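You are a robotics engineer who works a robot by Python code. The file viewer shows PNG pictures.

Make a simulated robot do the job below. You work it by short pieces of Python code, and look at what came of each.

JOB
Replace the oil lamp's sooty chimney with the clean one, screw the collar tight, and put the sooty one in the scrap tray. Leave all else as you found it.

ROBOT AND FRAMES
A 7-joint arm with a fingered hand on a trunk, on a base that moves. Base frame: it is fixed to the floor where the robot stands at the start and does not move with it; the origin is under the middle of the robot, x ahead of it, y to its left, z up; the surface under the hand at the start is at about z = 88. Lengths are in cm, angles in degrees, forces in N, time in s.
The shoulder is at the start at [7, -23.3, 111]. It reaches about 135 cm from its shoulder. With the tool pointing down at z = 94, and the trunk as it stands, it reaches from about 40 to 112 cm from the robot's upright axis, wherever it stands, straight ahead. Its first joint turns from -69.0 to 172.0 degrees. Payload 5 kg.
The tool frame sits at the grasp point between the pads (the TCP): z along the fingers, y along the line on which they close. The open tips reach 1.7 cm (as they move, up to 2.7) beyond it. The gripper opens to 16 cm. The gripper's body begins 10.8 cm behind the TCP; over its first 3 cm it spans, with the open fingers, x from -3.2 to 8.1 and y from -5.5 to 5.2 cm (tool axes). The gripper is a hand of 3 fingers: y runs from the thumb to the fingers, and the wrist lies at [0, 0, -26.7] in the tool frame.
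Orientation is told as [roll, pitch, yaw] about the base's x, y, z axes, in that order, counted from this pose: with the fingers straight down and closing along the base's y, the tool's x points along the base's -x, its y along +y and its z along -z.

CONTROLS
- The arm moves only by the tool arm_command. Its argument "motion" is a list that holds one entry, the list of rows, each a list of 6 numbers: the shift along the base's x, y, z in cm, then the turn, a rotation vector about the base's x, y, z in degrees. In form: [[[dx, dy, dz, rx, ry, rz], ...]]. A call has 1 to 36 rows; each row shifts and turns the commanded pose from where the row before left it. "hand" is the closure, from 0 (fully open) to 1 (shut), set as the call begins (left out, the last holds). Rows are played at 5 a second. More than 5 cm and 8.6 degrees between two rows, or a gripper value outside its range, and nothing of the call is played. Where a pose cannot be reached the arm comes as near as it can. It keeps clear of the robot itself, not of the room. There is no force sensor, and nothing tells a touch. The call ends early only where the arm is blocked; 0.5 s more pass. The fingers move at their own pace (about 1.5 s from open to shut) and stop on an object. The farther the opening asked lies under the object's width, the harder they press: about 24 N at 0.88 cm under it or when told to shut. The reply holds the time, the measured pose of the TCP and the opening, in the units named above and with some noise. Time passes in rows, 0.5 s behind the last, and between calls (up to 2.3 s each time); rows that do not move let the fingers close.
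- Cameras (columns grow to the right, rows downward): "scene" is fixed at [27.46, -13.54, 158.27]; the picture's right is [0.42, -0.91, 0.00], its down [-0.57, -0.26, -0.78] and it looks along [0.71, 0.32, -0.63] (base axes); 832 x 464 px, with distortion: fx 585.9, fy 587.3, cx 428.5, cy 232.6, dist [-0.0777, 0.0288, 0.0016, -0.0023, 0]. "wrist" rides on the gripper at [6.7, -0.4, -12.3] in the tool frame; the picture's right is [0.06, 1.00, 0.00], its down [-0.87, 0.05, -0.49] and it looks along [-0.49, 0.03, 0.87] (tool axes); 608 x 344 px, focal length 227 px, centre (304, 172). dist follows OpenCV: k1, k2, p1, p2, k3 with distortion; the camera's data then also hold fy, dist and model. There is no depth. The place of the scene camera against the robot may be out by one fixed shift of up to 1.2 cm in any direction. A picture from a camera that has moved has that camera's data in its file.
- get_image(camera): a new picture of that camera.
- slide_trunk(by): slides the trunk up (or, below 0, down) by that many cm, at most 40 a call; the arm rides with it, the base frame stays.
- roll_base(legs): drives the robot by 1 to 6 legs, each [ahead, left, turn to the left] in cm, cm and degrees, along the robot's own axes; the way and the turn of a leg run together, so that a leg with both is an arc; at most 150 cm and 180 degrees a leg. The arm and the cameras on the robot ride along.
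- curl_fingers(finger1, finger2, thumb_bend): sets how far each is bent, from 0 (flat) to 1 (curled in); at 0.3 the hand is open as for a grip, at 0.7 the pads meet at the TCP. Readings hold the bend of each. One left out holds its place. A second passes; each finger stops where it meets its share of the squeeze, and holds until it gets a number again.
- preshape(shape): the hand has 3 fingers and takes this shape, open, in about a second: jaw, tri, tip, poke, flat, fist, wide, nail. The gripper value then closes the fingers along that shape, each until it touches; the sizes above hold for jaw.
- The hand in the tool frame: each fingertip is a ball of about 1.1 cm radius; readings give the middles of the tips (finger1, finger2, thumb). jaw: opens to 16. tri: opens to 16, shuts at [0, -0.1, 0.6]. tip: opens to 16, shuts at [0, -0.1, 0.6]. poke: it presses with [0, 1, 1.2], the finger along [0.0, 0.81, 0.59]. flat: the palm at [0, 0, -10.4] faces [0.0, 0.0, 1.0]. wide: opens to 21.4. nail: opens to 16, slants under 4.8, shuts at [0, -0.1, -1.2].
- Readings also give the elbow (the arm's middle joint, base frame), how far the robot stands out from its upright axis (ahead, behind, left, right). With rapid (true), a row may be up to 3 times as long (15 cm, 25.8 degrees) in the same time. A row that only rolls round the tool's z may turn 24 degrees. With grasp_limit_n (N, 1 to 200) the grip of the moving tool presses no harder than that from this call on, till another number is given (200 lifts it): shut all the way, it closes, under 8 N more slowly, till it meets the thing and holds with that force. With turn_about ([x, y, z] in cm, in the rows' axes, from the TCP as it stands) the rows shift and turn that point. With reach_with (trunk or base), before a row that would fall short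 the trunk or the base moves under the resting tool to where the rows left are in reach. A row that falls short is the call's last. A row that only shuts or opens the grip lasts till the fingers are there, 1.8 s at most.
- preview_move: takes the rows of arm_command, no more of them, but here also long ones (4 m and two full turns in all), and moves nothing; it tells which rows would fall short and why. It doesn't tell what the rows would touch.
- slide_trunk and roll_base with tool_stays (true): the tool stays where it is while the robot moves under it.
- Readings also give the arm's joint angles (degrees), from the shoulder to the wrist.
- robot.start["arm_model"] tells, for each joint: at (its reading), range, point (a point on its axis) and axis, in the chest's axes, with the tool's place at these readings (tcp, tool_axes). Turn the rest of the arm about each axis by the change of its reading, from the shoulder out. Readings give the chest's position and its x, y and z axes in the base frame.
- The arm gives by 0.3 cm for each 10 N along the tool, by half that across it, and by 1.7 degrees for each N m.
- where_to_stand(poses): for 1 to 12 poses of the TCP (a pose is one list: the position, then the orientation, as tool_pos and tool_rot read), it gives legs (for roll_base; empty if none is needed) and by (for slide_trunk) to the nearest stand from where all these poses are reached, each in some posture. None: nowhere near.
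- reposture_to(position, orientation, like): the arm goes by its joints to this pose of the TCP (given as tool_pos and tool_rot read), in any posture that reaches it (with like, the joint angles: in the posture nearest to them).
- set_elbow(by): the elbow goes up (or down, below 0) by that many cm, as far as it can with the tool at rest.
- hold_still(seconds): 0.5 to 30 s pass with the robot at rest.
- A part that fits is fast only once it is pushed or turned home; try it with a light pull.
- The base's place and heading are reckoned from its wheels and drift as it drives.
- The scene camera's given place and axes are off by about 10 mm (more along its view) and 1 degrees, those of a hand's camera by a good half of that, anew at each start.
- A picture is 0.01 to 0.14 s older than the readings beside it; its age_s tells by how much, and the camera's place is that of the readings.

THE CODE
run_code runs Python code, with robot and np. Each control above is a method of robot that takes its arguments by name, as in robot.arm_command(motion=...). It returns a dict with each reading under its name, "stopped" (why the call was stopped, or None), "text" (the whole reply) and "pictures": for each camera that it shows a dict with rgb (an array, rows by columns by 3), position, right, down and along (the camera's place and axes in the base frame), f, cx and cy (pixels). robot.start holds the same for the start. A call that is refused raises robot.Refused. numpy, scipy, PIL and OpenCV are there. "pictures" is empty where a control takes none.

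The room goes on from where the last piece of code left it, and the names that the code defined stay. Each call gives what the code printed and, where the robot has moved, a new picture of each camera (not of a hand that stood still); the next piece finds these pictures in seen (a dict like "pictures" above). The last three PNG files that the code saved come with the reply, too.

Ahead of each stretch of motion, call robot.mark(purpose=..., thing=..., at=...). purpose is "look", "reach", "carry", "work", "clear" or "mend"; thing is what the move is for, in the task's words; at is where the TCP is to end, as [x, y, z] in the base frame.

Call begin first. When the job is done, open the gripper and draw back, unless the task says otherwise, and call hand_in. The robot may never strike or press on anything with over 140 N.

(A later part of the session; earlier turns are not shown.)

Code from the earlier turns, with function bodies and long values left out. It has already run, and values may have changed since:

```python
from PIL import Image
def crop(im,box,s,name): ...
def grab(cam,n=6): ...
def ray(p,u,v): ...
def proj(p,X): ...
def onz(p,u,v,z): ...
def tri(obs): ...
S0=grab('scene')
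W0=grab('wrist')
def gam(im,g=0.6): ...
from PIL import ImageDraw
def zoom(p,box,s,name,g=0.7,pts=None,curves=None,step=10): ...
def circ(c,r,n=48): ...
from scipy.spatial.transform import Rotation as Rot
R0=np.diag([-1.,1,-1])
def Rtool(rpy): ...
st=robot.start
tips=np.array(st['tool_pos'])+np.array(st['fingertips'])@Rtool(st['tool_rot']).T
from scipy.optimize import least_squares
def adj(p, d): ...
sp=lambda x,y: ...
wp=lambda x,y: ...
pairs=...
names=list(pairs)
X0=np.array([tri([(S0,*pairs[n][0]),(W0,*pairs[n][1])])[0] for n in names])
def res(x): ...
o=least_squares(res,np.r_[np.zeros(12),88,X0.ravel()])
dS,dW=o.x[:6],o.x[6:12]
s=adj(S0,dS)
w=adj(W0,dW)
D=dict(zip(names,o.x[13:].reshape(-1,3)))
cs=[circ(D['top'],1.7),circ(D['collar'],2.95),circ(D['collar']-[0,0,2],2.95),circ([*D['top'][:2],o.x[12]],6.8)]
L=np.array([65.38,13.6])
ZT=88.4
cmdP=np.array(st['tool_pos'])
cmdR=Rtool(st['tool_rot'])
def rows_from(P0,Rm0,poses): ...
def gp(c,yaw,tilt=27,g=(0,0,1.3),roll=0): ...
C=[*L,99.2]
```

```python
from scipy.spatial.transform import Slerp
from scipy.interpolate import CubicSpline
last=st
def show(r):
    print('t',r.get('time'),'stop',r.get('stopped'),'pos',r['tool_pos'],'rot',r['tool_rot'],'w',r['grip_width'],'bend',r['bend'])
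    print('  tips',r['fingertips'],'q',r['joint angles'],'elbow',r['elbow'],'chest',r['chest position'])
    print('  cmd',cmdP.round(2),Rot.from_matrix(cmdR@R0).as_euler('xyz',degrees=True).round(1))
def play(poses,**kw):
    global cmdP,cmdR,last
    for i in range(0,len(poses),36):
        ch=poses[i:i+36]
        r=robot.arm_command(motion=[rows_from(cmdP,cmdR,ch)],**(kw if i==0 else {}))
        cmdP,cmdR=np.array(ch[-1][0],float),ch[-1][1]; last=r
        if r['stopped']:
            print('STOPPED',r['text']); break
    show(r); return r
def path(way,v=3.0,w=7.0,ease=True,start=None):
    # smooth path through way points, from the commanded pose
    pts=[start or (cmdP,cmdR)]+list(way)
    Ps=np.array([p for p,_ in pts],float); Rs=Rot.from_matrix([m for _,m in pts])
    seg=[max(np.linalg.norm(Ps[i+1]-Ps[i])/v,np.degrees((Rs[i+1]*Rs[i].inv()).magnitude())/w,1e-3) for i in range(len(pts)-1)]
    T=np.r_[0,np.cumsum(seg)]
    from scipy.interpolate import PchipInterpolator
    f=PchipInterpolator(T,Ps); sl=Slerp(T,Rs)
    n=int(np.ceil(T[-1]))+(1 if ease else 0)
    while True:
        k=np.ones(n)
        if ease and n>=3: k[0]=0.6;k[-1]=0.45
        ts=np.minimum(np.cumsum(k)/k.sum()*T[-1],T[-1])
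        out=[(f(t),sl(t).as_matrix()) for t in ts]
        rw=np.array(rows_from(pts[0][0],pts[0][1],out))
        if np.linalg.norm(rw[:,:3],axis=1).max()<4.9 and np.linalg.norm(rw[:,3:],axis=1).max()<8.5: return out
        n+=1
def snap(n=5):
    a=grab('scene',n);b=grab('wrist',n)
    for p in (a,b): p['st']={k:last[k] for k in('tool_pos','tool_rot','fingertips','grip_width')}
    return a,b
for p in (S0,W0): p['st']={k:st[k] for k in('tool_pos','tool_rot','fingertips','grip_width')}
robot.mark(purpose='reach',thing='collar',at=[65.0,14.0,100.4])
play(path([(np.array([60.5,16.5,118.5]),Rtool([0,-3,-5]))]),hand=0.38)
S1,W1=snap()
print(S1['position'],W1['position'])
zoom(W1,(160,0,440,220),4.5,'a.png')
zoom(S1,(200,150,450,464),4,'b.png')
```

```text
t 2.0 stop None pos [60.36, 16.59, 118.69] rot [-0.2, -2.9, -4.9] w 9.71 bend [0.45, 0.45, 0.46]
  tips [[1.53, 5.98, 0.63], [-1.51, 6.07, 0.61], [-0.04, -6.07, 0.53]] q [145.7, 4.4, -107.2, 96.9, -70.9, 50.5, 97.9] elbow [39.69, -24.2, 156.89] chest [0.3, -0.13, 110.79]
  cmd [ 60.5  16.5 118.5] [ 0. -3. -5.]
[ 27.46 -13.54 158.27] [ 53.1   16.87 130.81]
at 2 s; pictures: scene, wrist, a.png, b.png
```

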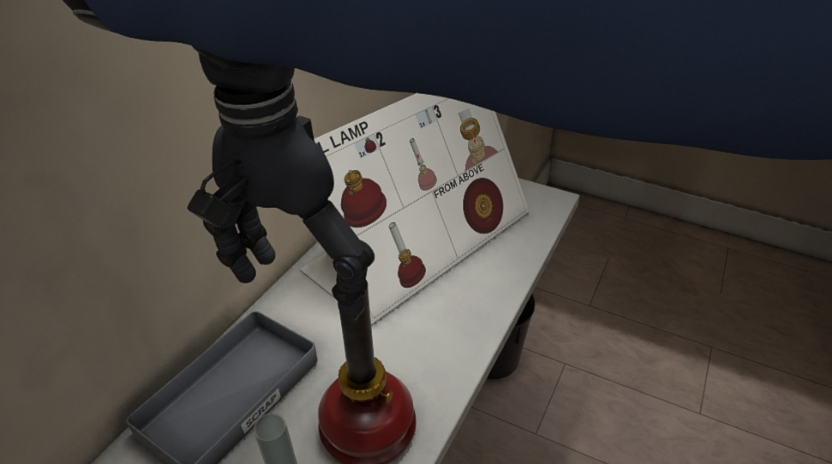

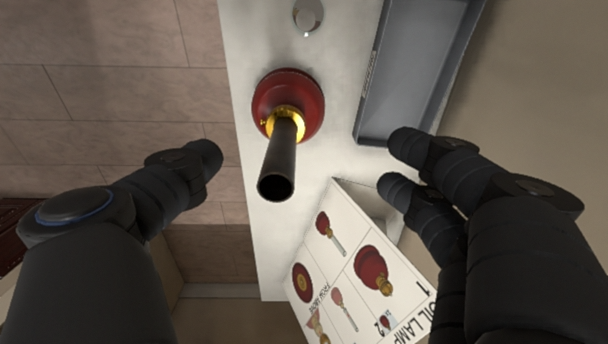

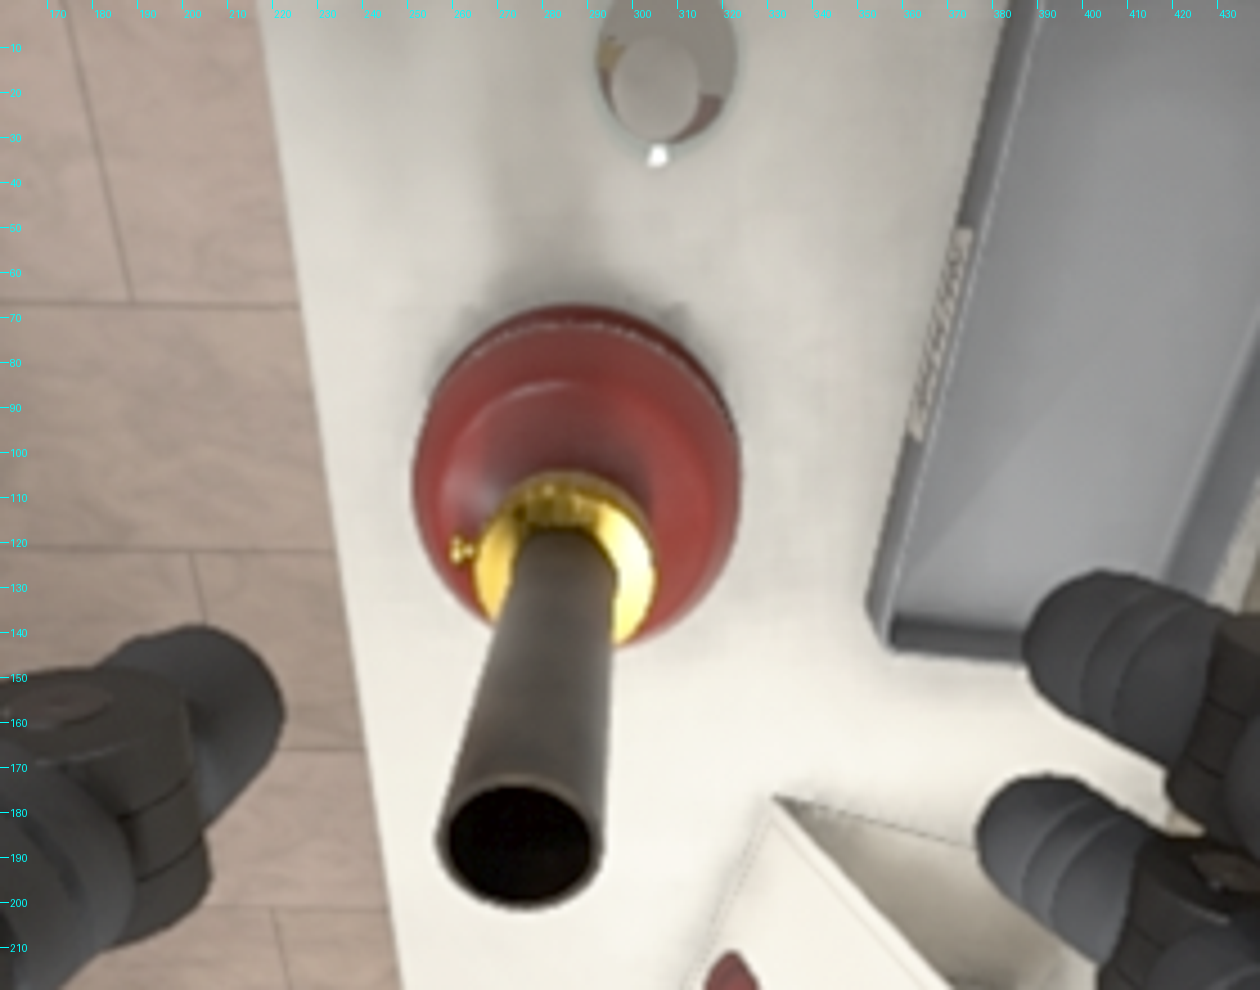

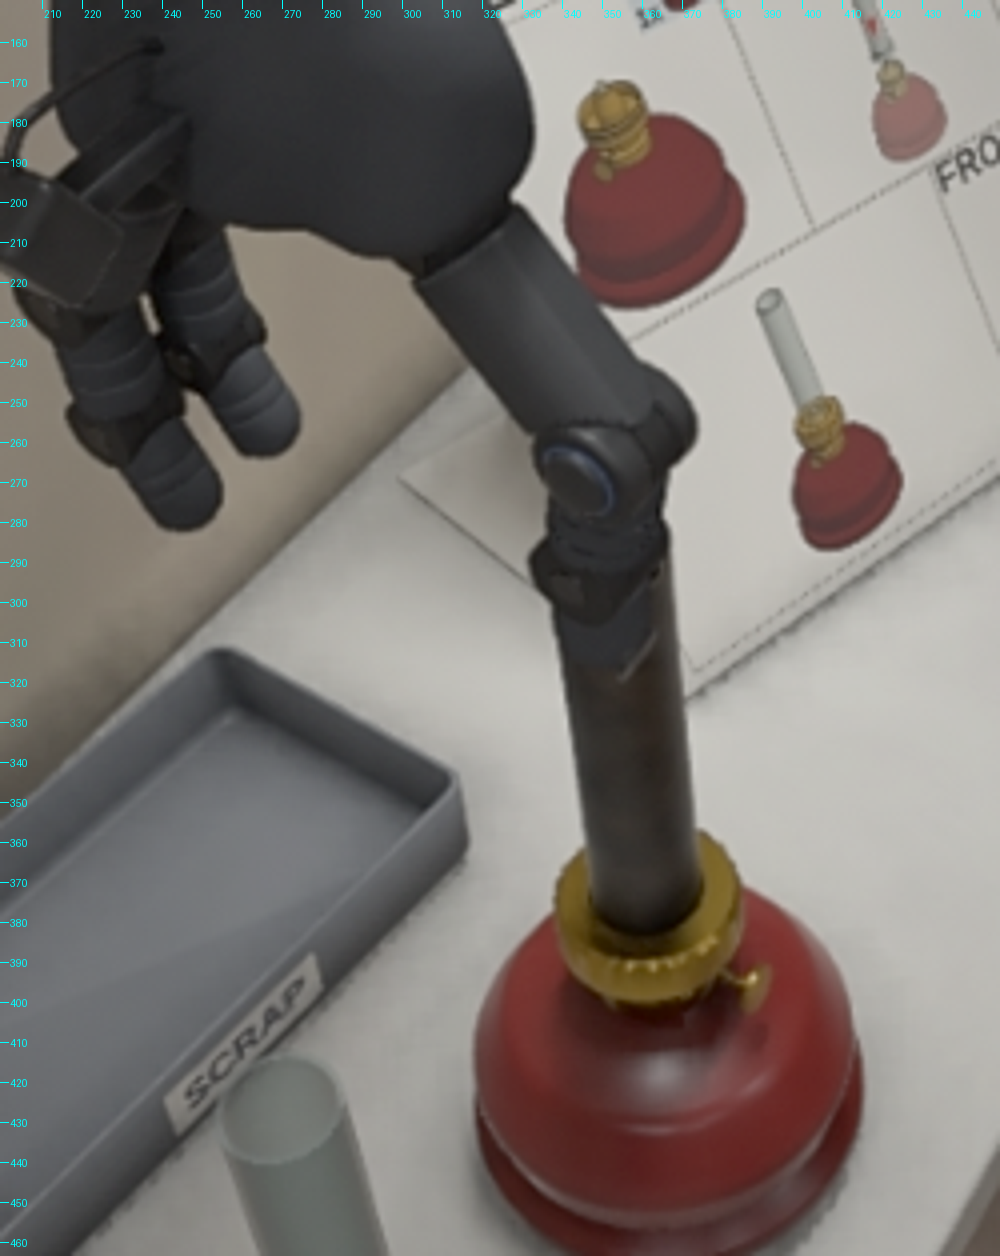

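```python
V={'S':S0,'W0':W0,'W1':W1}
OBS=[]; KN=[]
for n in names:
    OBS+= [('S',n,*pairs[n][0],0.8),('W0',n,*pairs[n][1],0.8)]
OBS=[o_ for o_ in OBS if o_[1]!='collar']
def z2(box,s_): return lambda x,y:(box[0]+x/s_-0.5,box[1]+y/s_-0.5)
q=z2((160,0),4.5)
OBS+=[('W1','top',*q(520,842),0.6),('W1','cardc',*q(772,795),0.8),('W1','t1',*q(888,648),1.0),('W1','knob',*q(457,550),0.8),
      ('W1','tab',262,300.5,1.0),('W1','above',302,281.5,1.2),('W1','clean',307.3,13.5,1.5),('S','clean',270.1,426.8,0.7),('W1','cleanb',305,19.5,1.0),
      ('S','collar',361.7,372.6,0.7),('W0','collar',275,79,0.7),('W1','collar',284.3,127.5,0.8)]
def tipsw(p): 
    t=p['st']; return np.array(t['tool_pos'])+np.array(t['fingertips'])@Rtool(t['tool_rot']).T
for X,uv in zip(tipsw(S0),[(243,199),(260.5,184.5),(400,236)]): KN.append(('S',X,uv,1.5))
for X,uv in zip(tipsw(S1)[:2],[(244.7,271.7),(264.7,254)]): KN.append(('S',X,uv,1.2))
for X,uv in zip(tipsw(W0),[(455,147),(437,189),(151,155)]): KN.append(('W0',X,uv,4))
for X,uv in zip(tipsw(W1),[(405,144.5),(392.5,186.5),(203,157)]): KN.append(('W1',X,uv,3))
VERT=[('top','collar',0.06),('clean','cleanb',0.05)]; ONT=['cardc','cardf','tab','cleanb']
def BA(verbose=True):
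    global dS,dW,D,ZT,DV
    nm=sorted(set(o_[1] for o_ in OBS)); wv=[k for k in V if k!='S']
    X0=[]
    for n in nm:
        ob=[(adj(V[v],dS if v=='S' else dW),a,b) for v,m,a,b,_ in OBS if m==n]
        X0.append(tri(ob)[0] if len(ob)>1 else onz(ob[0][0],ob[0][1],ob[0][2],ZT))
    def cams(x):
        c={'S':adj(V['S'],x[:6])}
        for i,k in enumerate(wv): c[k]=adj(V[k],x[6:12]+x[13+6*i:19+6*i])
        return c
    k0=13+6*len(wv)
    def res(x):
        c=cams(x);Dd=dict(zip(nm,x[k0:].reshape(-1,3)))
        r=list(x[:3]/0.7)+list(x[3:6]/0.8)+list(x[6:9]/0.4)+list(x[9:12]/0.35)+[(x[12]-88)/0.7]
        r+=list((x[13:k0].reshape(-1,6)/np.array([.1,.1,.1,.05,.05,.05])).ravel())
        for v,n,a,b,sg in OBS: r+=list((proj(c[v],Dd[n])[0]-(a,b))/sg)
        for v,X,uv,sg in KN: r+=list((proj(c[v],X)[0]-uv)/sg)
        for a,b,sg in VERT: r+=list((Dd[a]-Dd[b])[:2]/sg)
        for n in ONT: r.append((Dd[n][2]-x[12])/0.2)
        r.append((Dd['t1'][2]-Dd['t2'][2])/0.15)
        return np.array(r)
    o=least_squares(res,np.r_[dS,dW,ZT,np.zeros(6*len(wv)),np.ravel(X0)],loss='soft_l1',f_scale=1.5)
    dS,dW,ZT=o.x[:6],o.x[6:12],o.x[12];D=dict(zip(nm,o.x[k0:].reshape(-1,3)));DV=cams(o.x)
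    np.set_printoptions(suppress=True)
    print('dS',dS.round(2),'dW',dW.round(2),'ZT',round(ZT,2),'cost',round(o.cost,1))
    for n in nm: print(' ',n,D[n].round(2))
    for v,n,a,b,sg in OBS:
        e=proj(DV[v],D[n])[0]-(a,b)
        if np.abs(e).max()>1.5*sg: print('  res',v,n,e.round(1))
    for v,X,uv,sg in KN:
        e=proj(DV[v],X)[0]-uv
        if np.abs(e).max()>1.2*sg: print('  resK',v,uv,e.round(1))
BA()
cs=[circ(D['top'],1.65),circ(D['collar'],2.85),circ(D['collar']-[0,0,1.9],2.85),circ(D['clean'],1.65),circ(D['cleanb'],1.9)]
zoom(W1,(230,0,350,210),5.5,'a.png',curves=[proj(DV['W1'],c) for c in cs])
zoom(S0,(240,270,430,464),6,'b.png',curves=[proj(DV['S'],c) for c in cs])
```

```text
dS [ 0.15 -0.2  -0.25 -0.48 -0.48 -0.14] dW [ 0.05  0.49  0.32 -0.16  0.05  0.6 ] ZT 88.37 cost 9.8
  above [111.23  14.73  94.38]
  cardc [81.37 22.21 88.35]
  cardf [87.3  40.09 88.4 ]
  cardt [ 85.46  35.81 115.14]
  clean [ 52.23  17.13 103.65]
  cleanb [52.23 17.12 88.36]
  collar [65.34 13.78 99.44]
  knob [65.26 10.02 96.91]
  t1 [71.6  26.1  92.17]
  t2 [73.04 38.12 92.15]
  tab [131.15   0.52  88.38]
  top [ 65.34  13.83 113.84]
at 2 s; pictures: a.png, b.png
```

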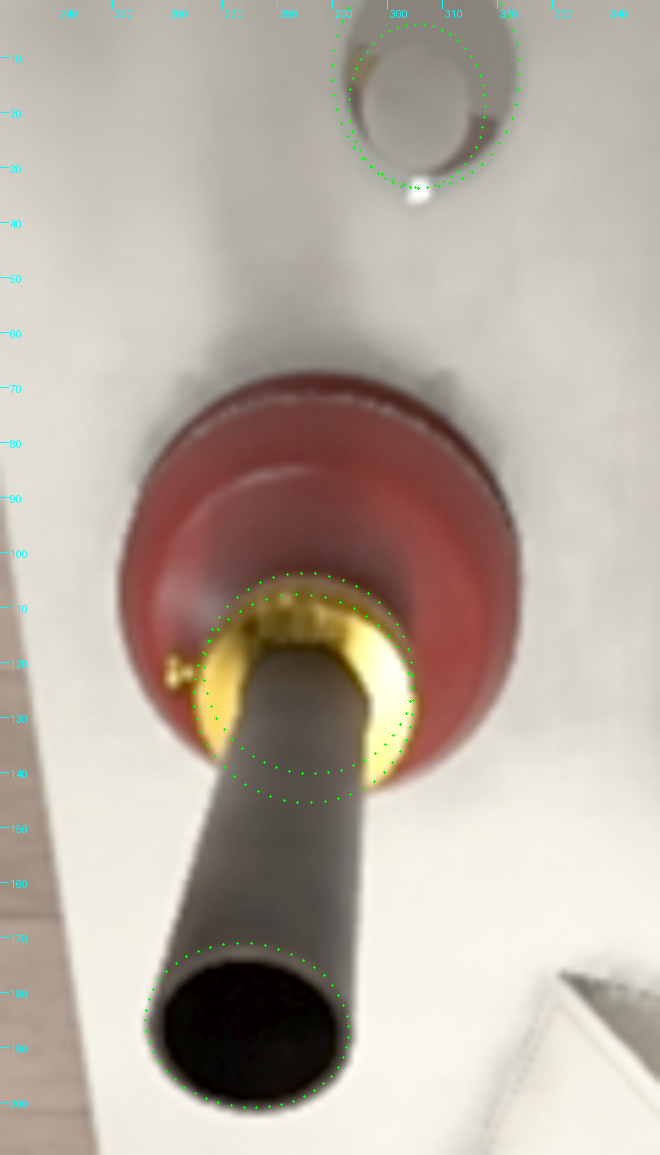

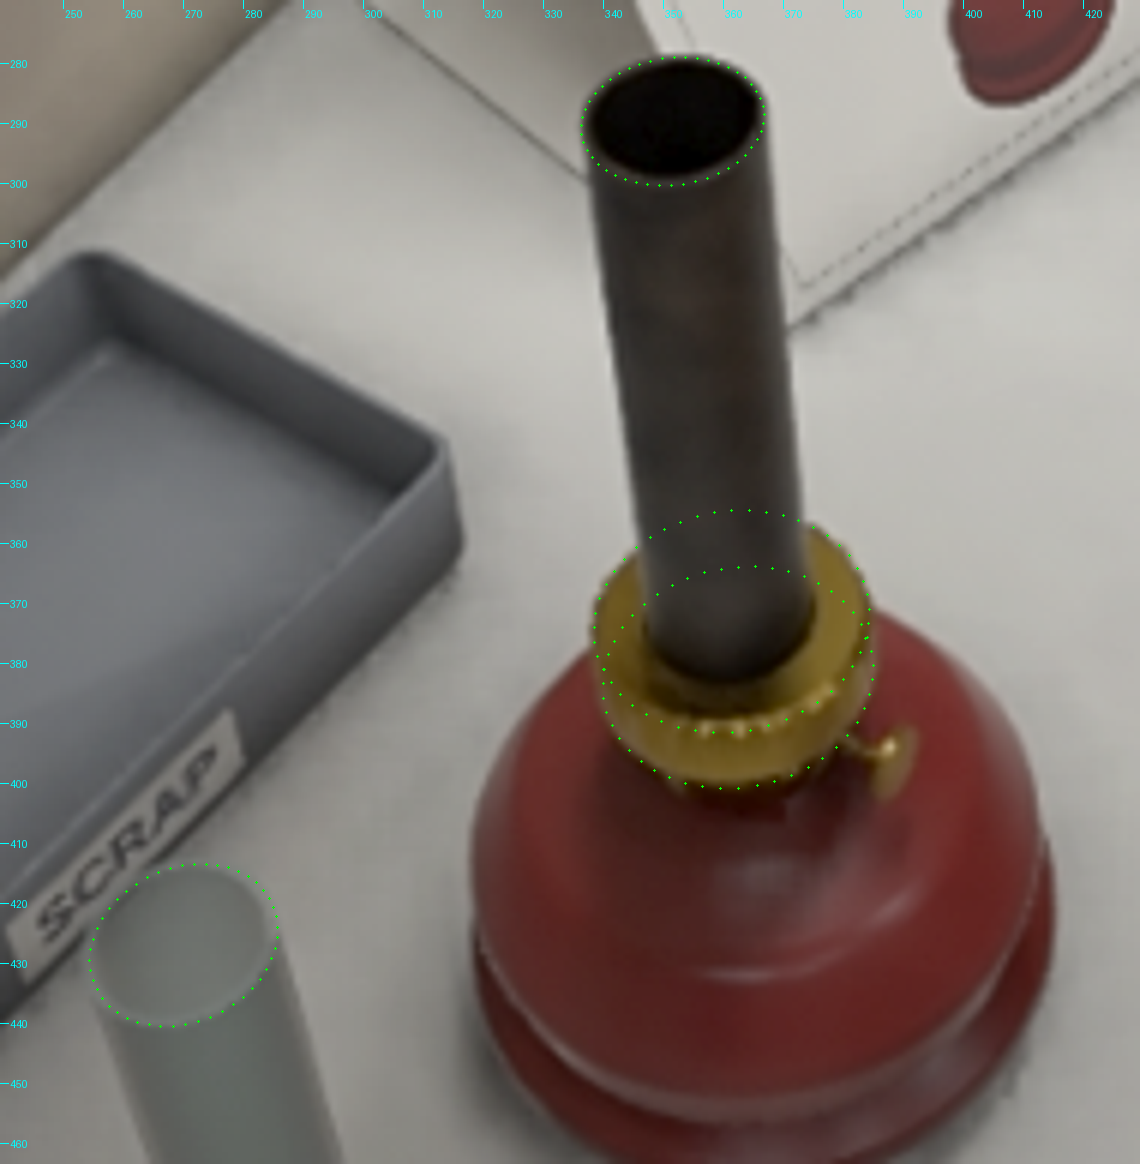

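```python
L=np.array([65.34,13.8])
def gp(c,yaw,tilt=27,g=(0,0,0.6),roll=0):
    Rm=Rtool([roll,-tilt,yaw]); return np.array(c,float)-Rm@np.array(g,float),Rm
def boxd(p,lo,hi): return np.linalg.norm(np.maximum(0,np.maximum(np.array(lo)-p,p-np.array(hi))),axis=1)
def segd(p,a,b):
    a,b=np.array(a,float),np.array(b,float); t=np.clip((p-a)@(b-a)/((b-a)@(b-a)),0,1); return np.linalg.norm(p-a-t[:,None]*(b-a),axis=1)
def clear(poses,xy,z0,z1,r,half=6):
    pts=np.array([[*xy,z] for z in np.linspace(z0,z1,30)]); out={'palm':99,'cam':99,'fing':99}
    for P_,R_ in poses:
        p=(pts-P_)@R_
        out['palm']=min(out['palm'],boxd(p,(-3.3,-5.5,-20),(3.5,5.2,-10.6)).min()-r)
        out['cam']=min(out['cam'],boxd(p,(3.5,-2.3,-15.5),(8.3,1.5,-10.8)).min()-r)
        for x,sg in((1.5,1),(-1.5,1),(0,-1)):
            out['fing']=min(out['fing'],segd(p,(x,sg*half,.6),(x,sg*(half+2.3),-4)).min()-r-1.2,segd(p,(x,sg*4,-11),(x,sg*(half+2.3),-4)).min()-r-1.6)
    return {k:round(float(v),2) for k,v in out.items()}
pre=gp([*L,99.1],-20,g=(0,0,4.6))
ps=path([(np.array([60.6,15.7,111]),Rtool([0,-19,-14])),pre])
print(len(ps),clear(ps,L,99.5,113.85,1.67),clear(ps,D['clean'][:2],88,103.7,1.67))
fin=[gp([*L,99.1],y) for y in range(-50,131,5)]
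print(clear(fin,L,99.5,113.85,1.67),clear(fin,D['clean'][:2],88,103.7,1.67))
play(ps)
S2,W2=snap(); V['W2']=W2
w=adj(W2,dW)
cs=[circ(D['collar'],2.85),circ(D['collar']-[0,0,1.9],2.85)]
zoom(W2,(200,60,410,240),6,'a.png',curves=[proj(w,c) for c in cs],pts=proj(w,[D['knob']]))
zoom(S2,(200,150,450,464),4,'b.png',pts=proj(adj(S2,dS),tipsw(S2)))
```

```text
7 {'palm': 2.3, 'cam': 8.44, 'fing': 3.15} {'palm': 6.45, 'cam': 3.76, 'fing': 7.86}
{'palm': 0.48, 'cam': 6.63, 'fing': 2.34} {'palm': 3.61, 'cam': 0.27, 'fing': 1.29}
t 3.9 stop None pos [63.17, 14.7, 103.31] rot [0.0, -26.6, -19.8] w 9.73 bend [0.45, 0.45, 0.46]
  tips [[1.53, 5.98, 0.63], [-1.51, 6.07, 0.61], [-0.04, -6.07, 0.53]] q [141.5, -1.3, -110.3, 113.5, -69.3, 19.3, 129.5] elbow [43.14, -18.3, 154.29] chest [0.31, -0.11, 110.82]
  cmd [ 63.38  14.51 103.2 ] [  0. -27. -20.]
at 4 s; pictures: scene, wrist, a.png, b.png
```

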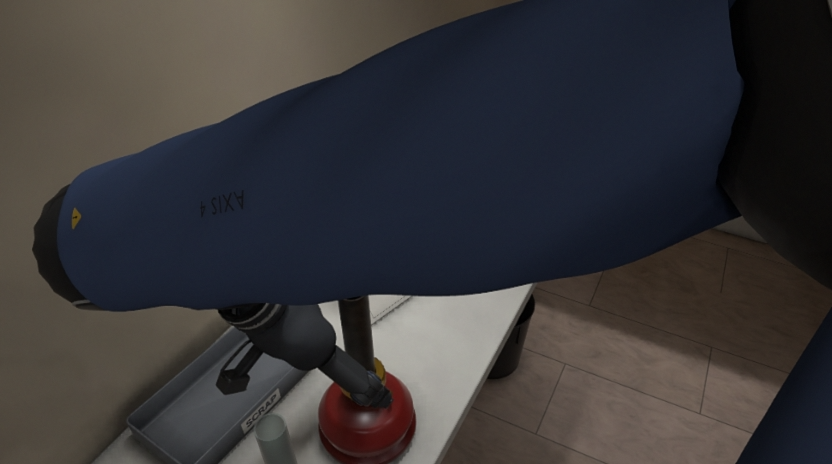

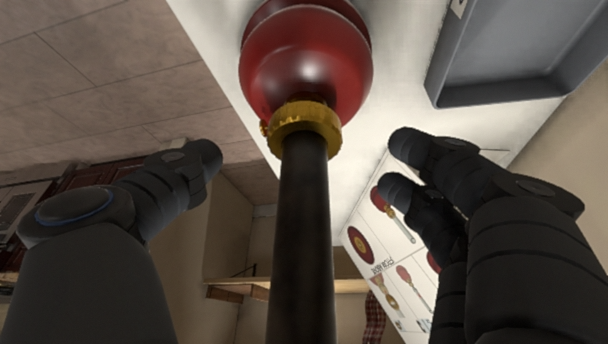

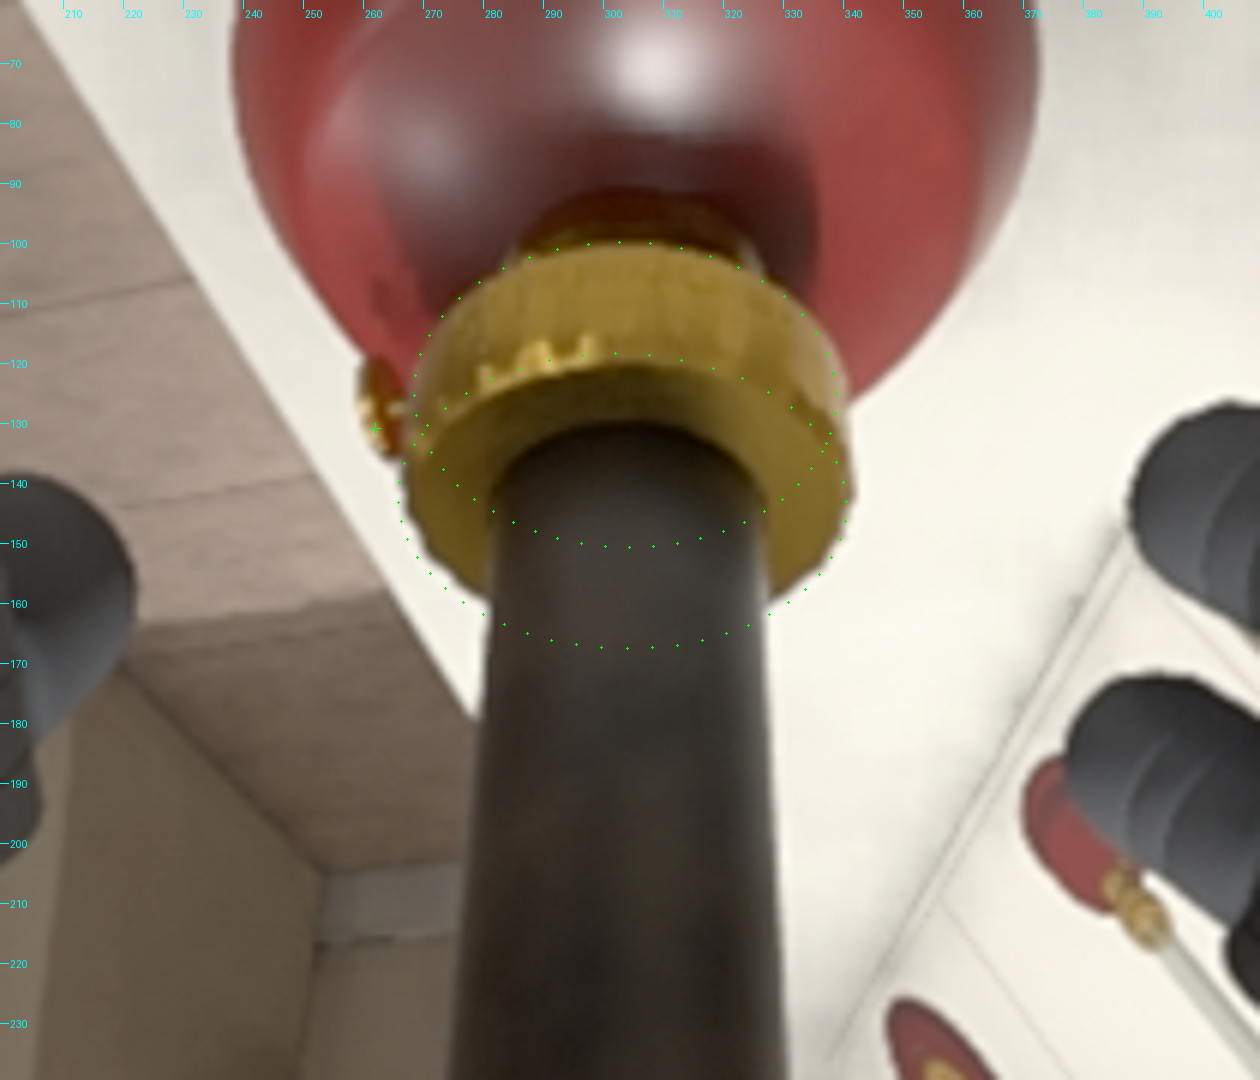

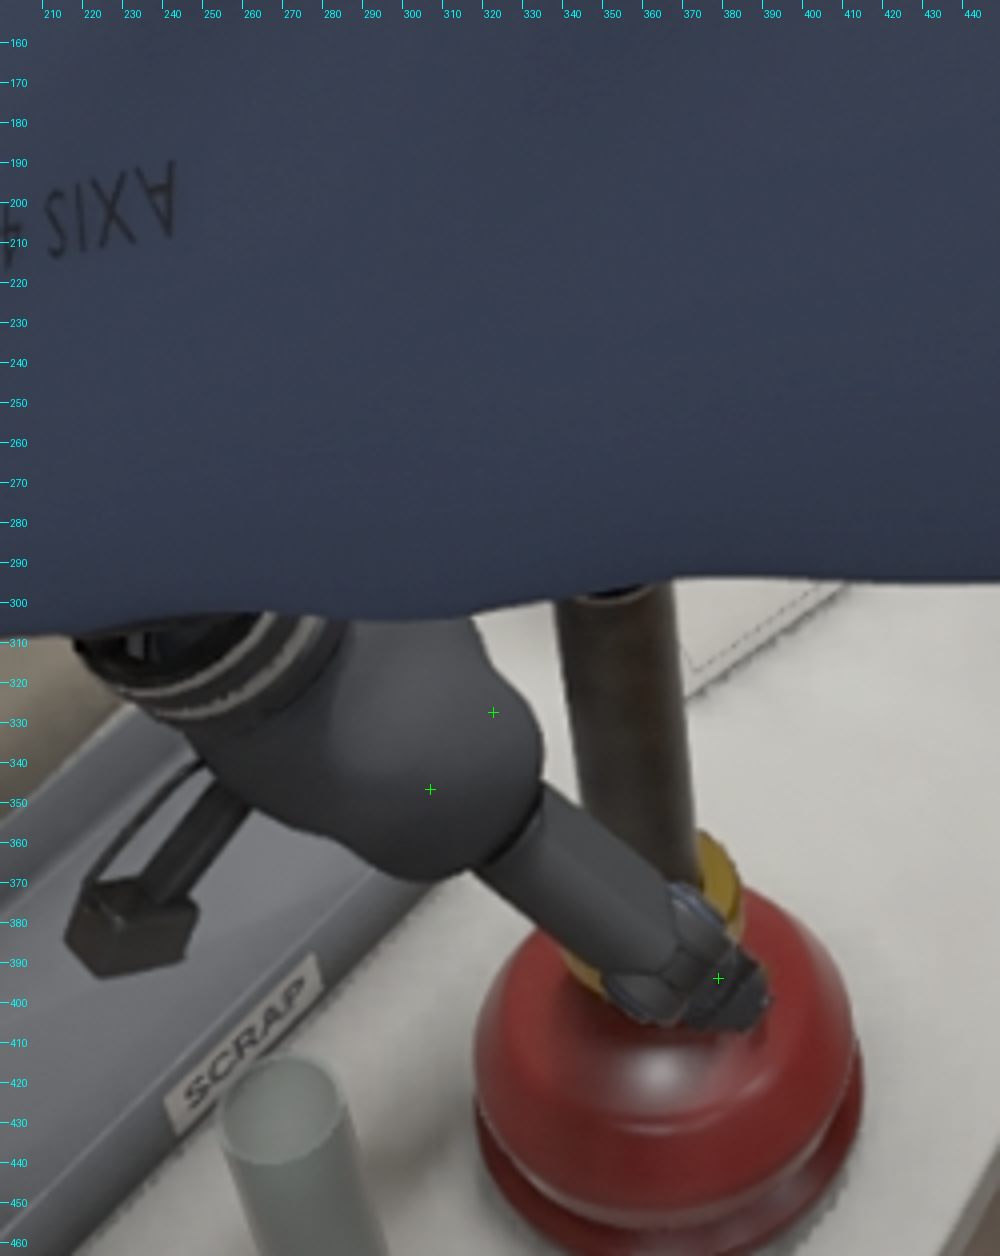

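```python
L=np.array([65.34,13.83])
# rebase my record of the commanded pose on the readings
cmdP=cmdP+np.array([-0.17,0.14,0.13])
TILT=28
ZG=99.15
ps=path([gp([*L,ZG],-45,TILT)],v=1.5,w=6)
play(ps,hand=0.45)
S3,W3=snap(3)
w=adj(W3,dW)
zoom(W3,(160,60,450,260),4.5,'a.png',curves=[proj(w,c) for c in cs],pts=proj(w,[D['knob']]))
print(tipsw(W3).round(2))
```

```text
t 5.4 stop None pos [65.06, 14.22, 99.73] rot [-0.3, -27.8, -44.8] w 8.76 bend [0.48, 0.48, 0.48]
  tips [[1.55, 5.38, 0.58], [-1.47, 5.5, 0.62], [0.0, -5.61, 0.58]] q [140.1, -9.0, -116.1, 105.4, -72.8, 27.2, 147.6] elbow [43.57, -10.98, 152.23] chest [0.45, -0.09, 111.03]
  cmd [65.14 14.03 99.68] [  0. -28. -45.]
[[68.08 18.8  98.47]
 [70.07 16.99 99.84]
 [61.29 10.06 99.24]]
at 5 s; pictures: scene, wrist, a.png
```

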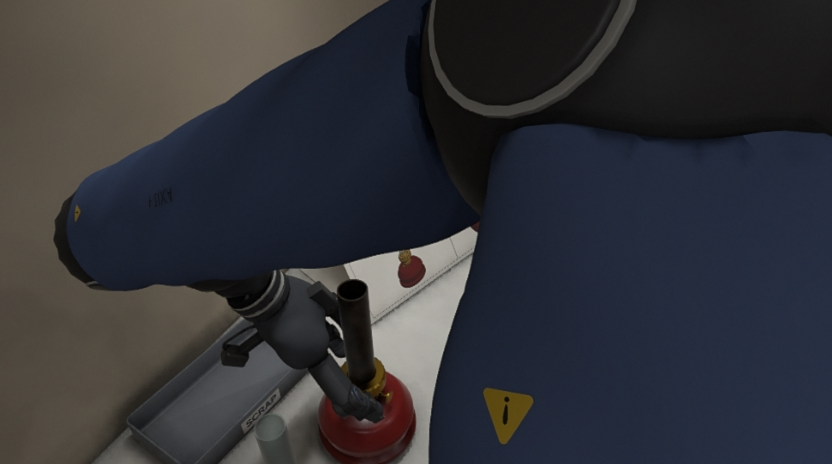

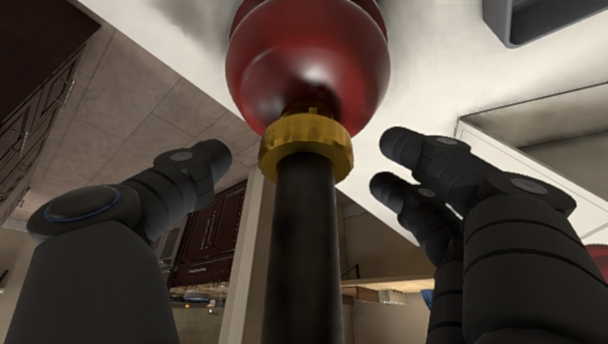

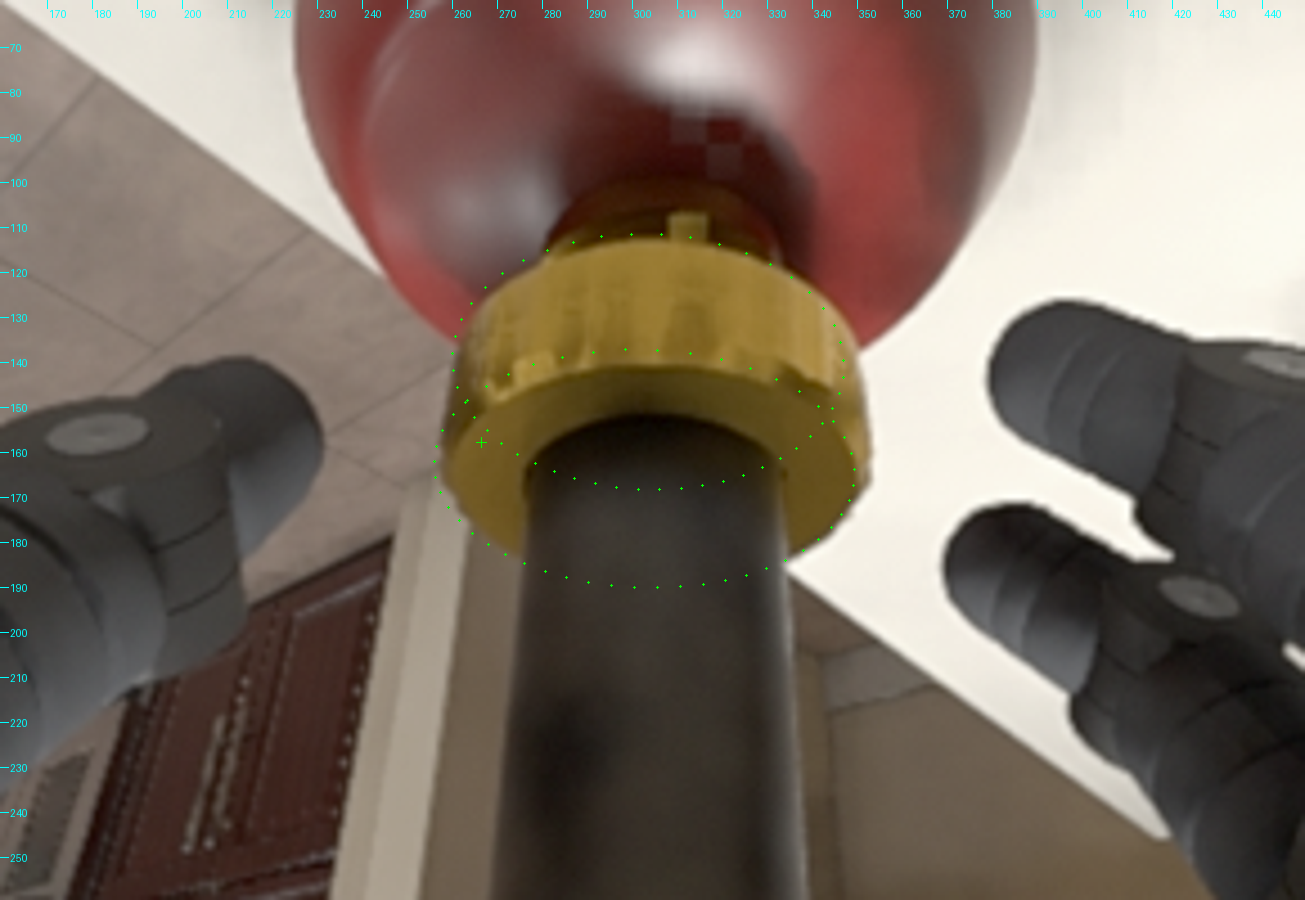

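```python
robot.mark(purpose='work',thing='collar',at=[65.1,13.9,99.7])
play([(cmdP,cmdR)],hand=1.0)
print(tipsw({'st':last}).round(2))
S4,W4=snap(3)
def sweep(y0,y1,z0,z1=None,step=8.3,c=None,first=None):
    c=L if c is None else c; z1=z0 if z1 is None else z1
    n=int(np.ceil(abs(y1-y0)/step))+1
    k=np.ones(n);k[0]=.5;k[-1]=.5
    t=np.cumsum(k)/k.sum()
    return [gp([*c,z0+(z1-z0)*a],y0+(y1-y0)*a,TILT) for a in t]
play(sweep(-45,-10,ZG,step=6))
print(tipsw({'st':last}).round(2))
S5,W5=snap(3)
def side(ps_,box,s_,name,g=0.7):
    ims=[Image.fromarray(gam(p['rgb'],g)).crop(box).resize((int((box[2]-box[0])*s_),int((box[3]-box[1])*s_)),Image.BICUBIC) for p in ps_]
    I=Image.new('RGB',(sum(i.width for i in ims),ims[0].height)); x=0
    for i in ims: I.paste(i,(x,0)); x+=i.width
    I.save(name)
side([W4,W5],(200,60,410,240),3.6,'a.png')
side([S4,S5],(290,280,440,464),5,'b.png')
```

```text
t 7.4 stop None pos [65.05, 14.22, 99.78] rot [-0.2, -27.9, -44.8] w 5.04 bend [0.58, 0.57, 0.58]
  tips [[1.51, 3.43, 0.7], [-1.55, 3.64, 0.52], [0.0, -3.52, 0.45]] q [140.1, -9.0, -116.1, 105.6, -72.8, 27.1, 147.7] elbow [43.57, -10.98, 152.23] chest [0.4, -0.09, 111.03]
  cmd [65.14 14.03 99.68] [  0. -28. -45.]
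[[ 66.75  17.36  98.44]
 [ 68.76  15.66 100.03]
 [ 62.71  11.58  99.39]]
t 9.1 stop None pos [65.23, 13.77, 99.69] rot [0.0, -28.4, -10.3] w 4.98 bend [0.58, 0.58, 0.58]
  tips [[1.51, 3.43, 0.7], [-1.51, 3.49, 0.55], [0.0, -3.52, 0.45]] q [141.9, -0.8, -115.5, 117.0, -61.4, 12.2, 123.5] elbow [42.69, -18.87, 154.2] chest [0.53, -0.07, 111.0]
  cmd [65.06 13.88 99.68] [  0. -28. -10.]
[[64.86 17.32 98.36]
 [67.42 16.92 99.92]
 [64.81 10.27 99.29]]
at 9 s; pictures: scene, wrist, a.png, b.png
```

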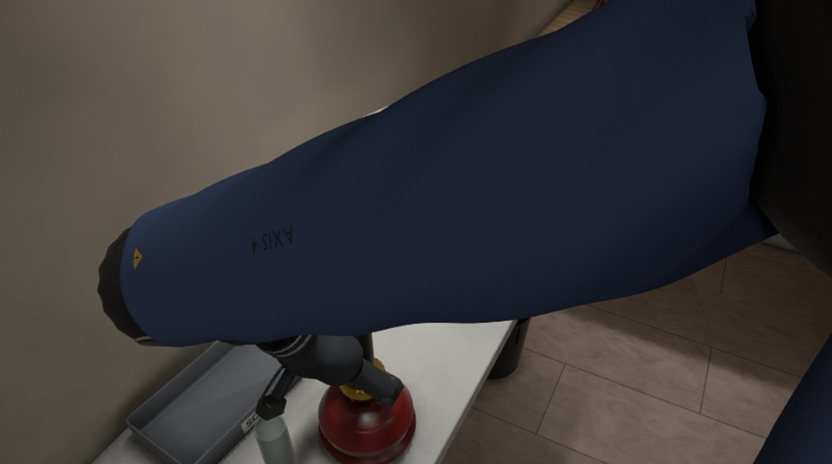

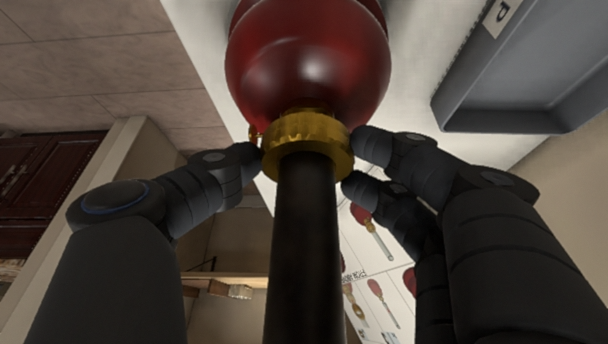

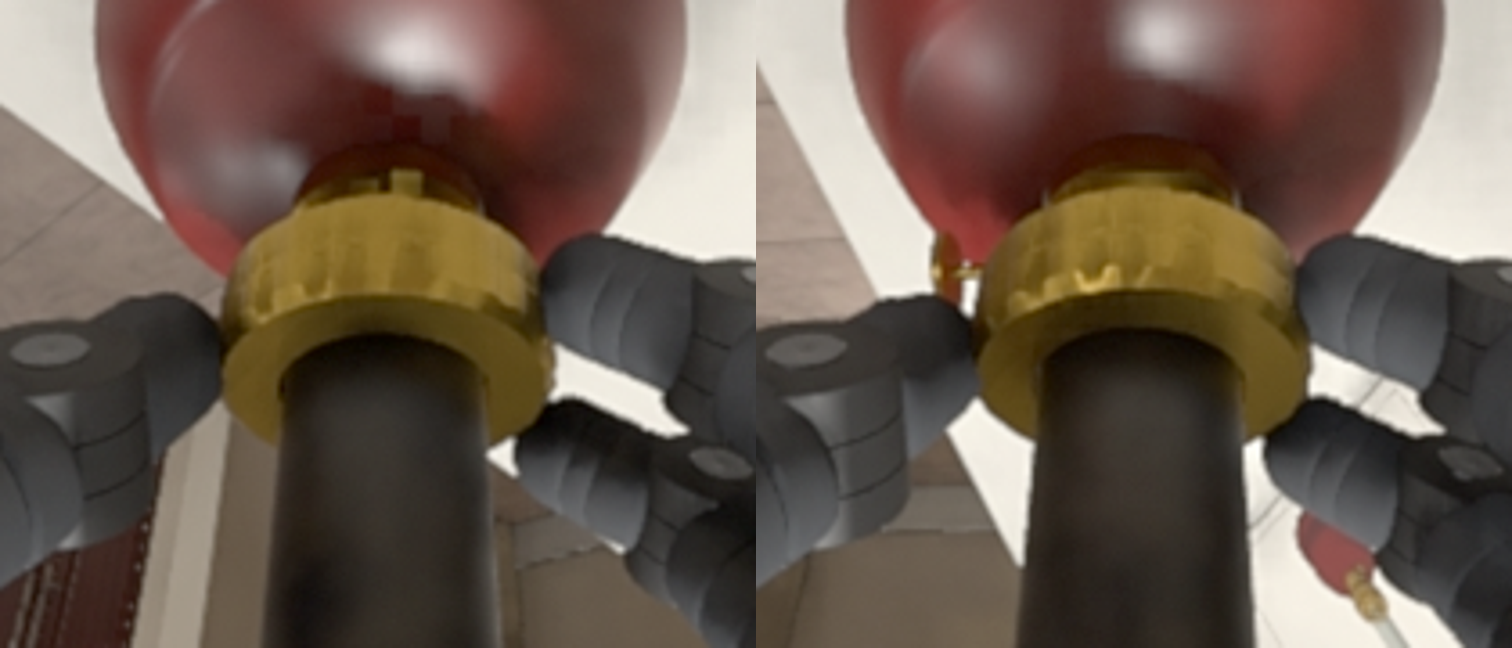

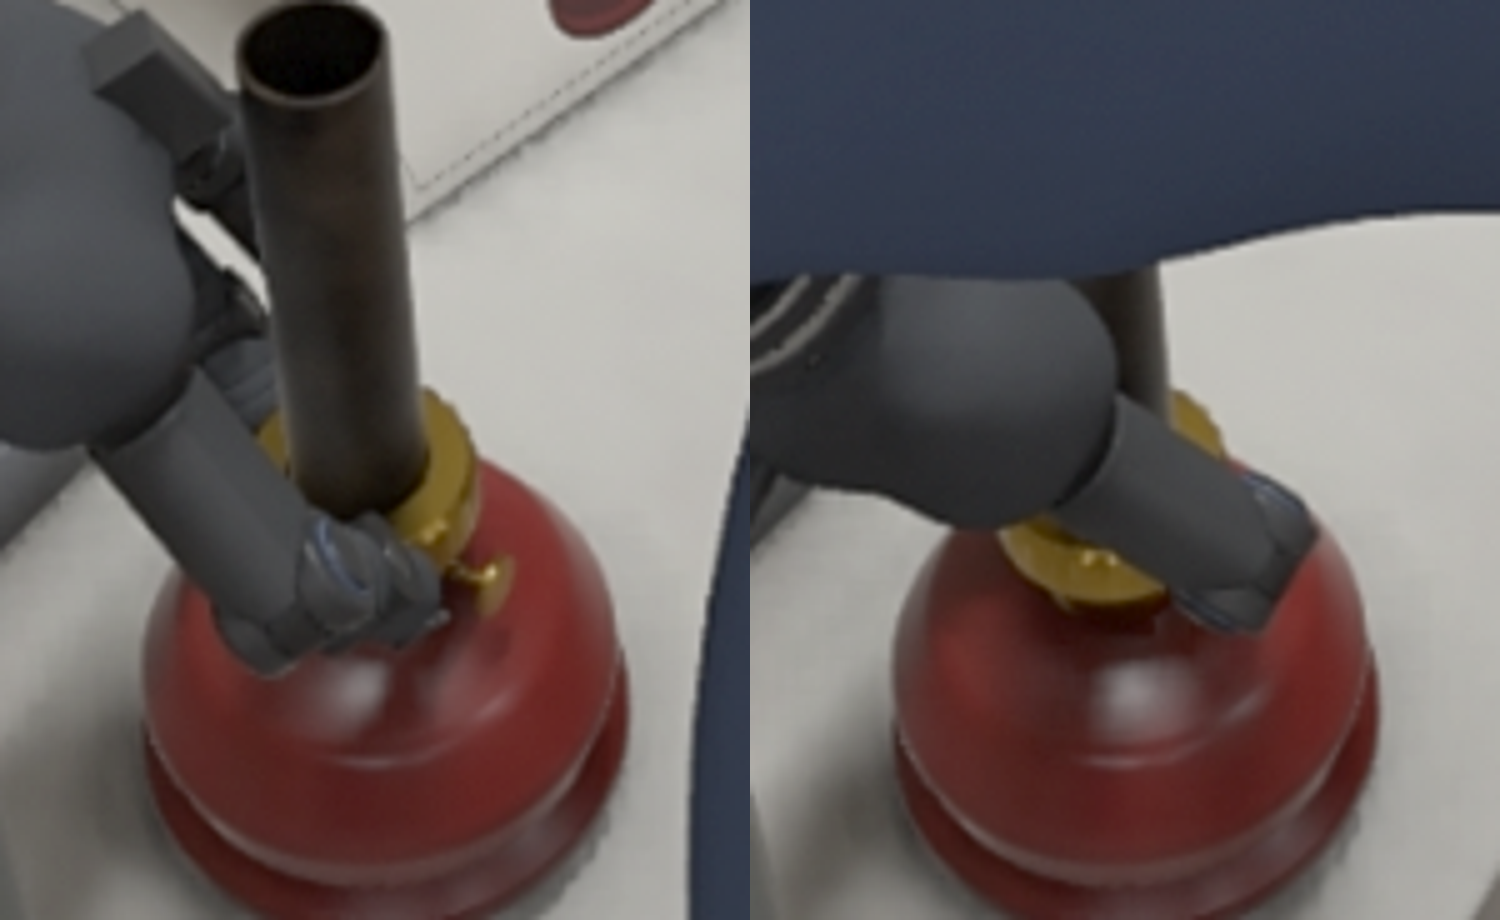

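```python
play(sweep(-10,130,ZG,ZG+0.15))
print(tipsw({'st':last}).round(2))
S6,W6=snap(4)
w=adj(W6,dW)
cs=[circ([*L,99.6],2.7),circ([*L,97.6],2.7)]
zoom(W6,(200,60,410,240),5,'a.png',curves=[proj(w,c) for c in cs],pts=proj(w,[D['knob']]))
side([S1,S6],(290,270,440,464),5,'b.png')
```

```text
t 12.9 stop None pos [65.74, 13.76, 99.87] rot [0.0, -28.3, 129.9] w 4.99 bend [0.58, 0.58, 0.57]
  tips [[1.51, 3.43, 0.7], [-1.49, 3.32, 0.62], [-0.03, -3.75, 0.52]] q [133.5, 14.2, -127.8, 103.1, -23.5, 51.1, -21.7] elbow [48.61, -34.26, 147.53] chest [0.51, -0.18, 111.13]
  cmd [65.52 13.61 99.83] [  0. -28. 130.]
[[ 63.75  10.79  98.54]
 [ 62.16  12.86 100.03]
 [ 68.44  16.37  99.43]]
at 13 s; pictures: scene, wrist, a.png, b.png
```

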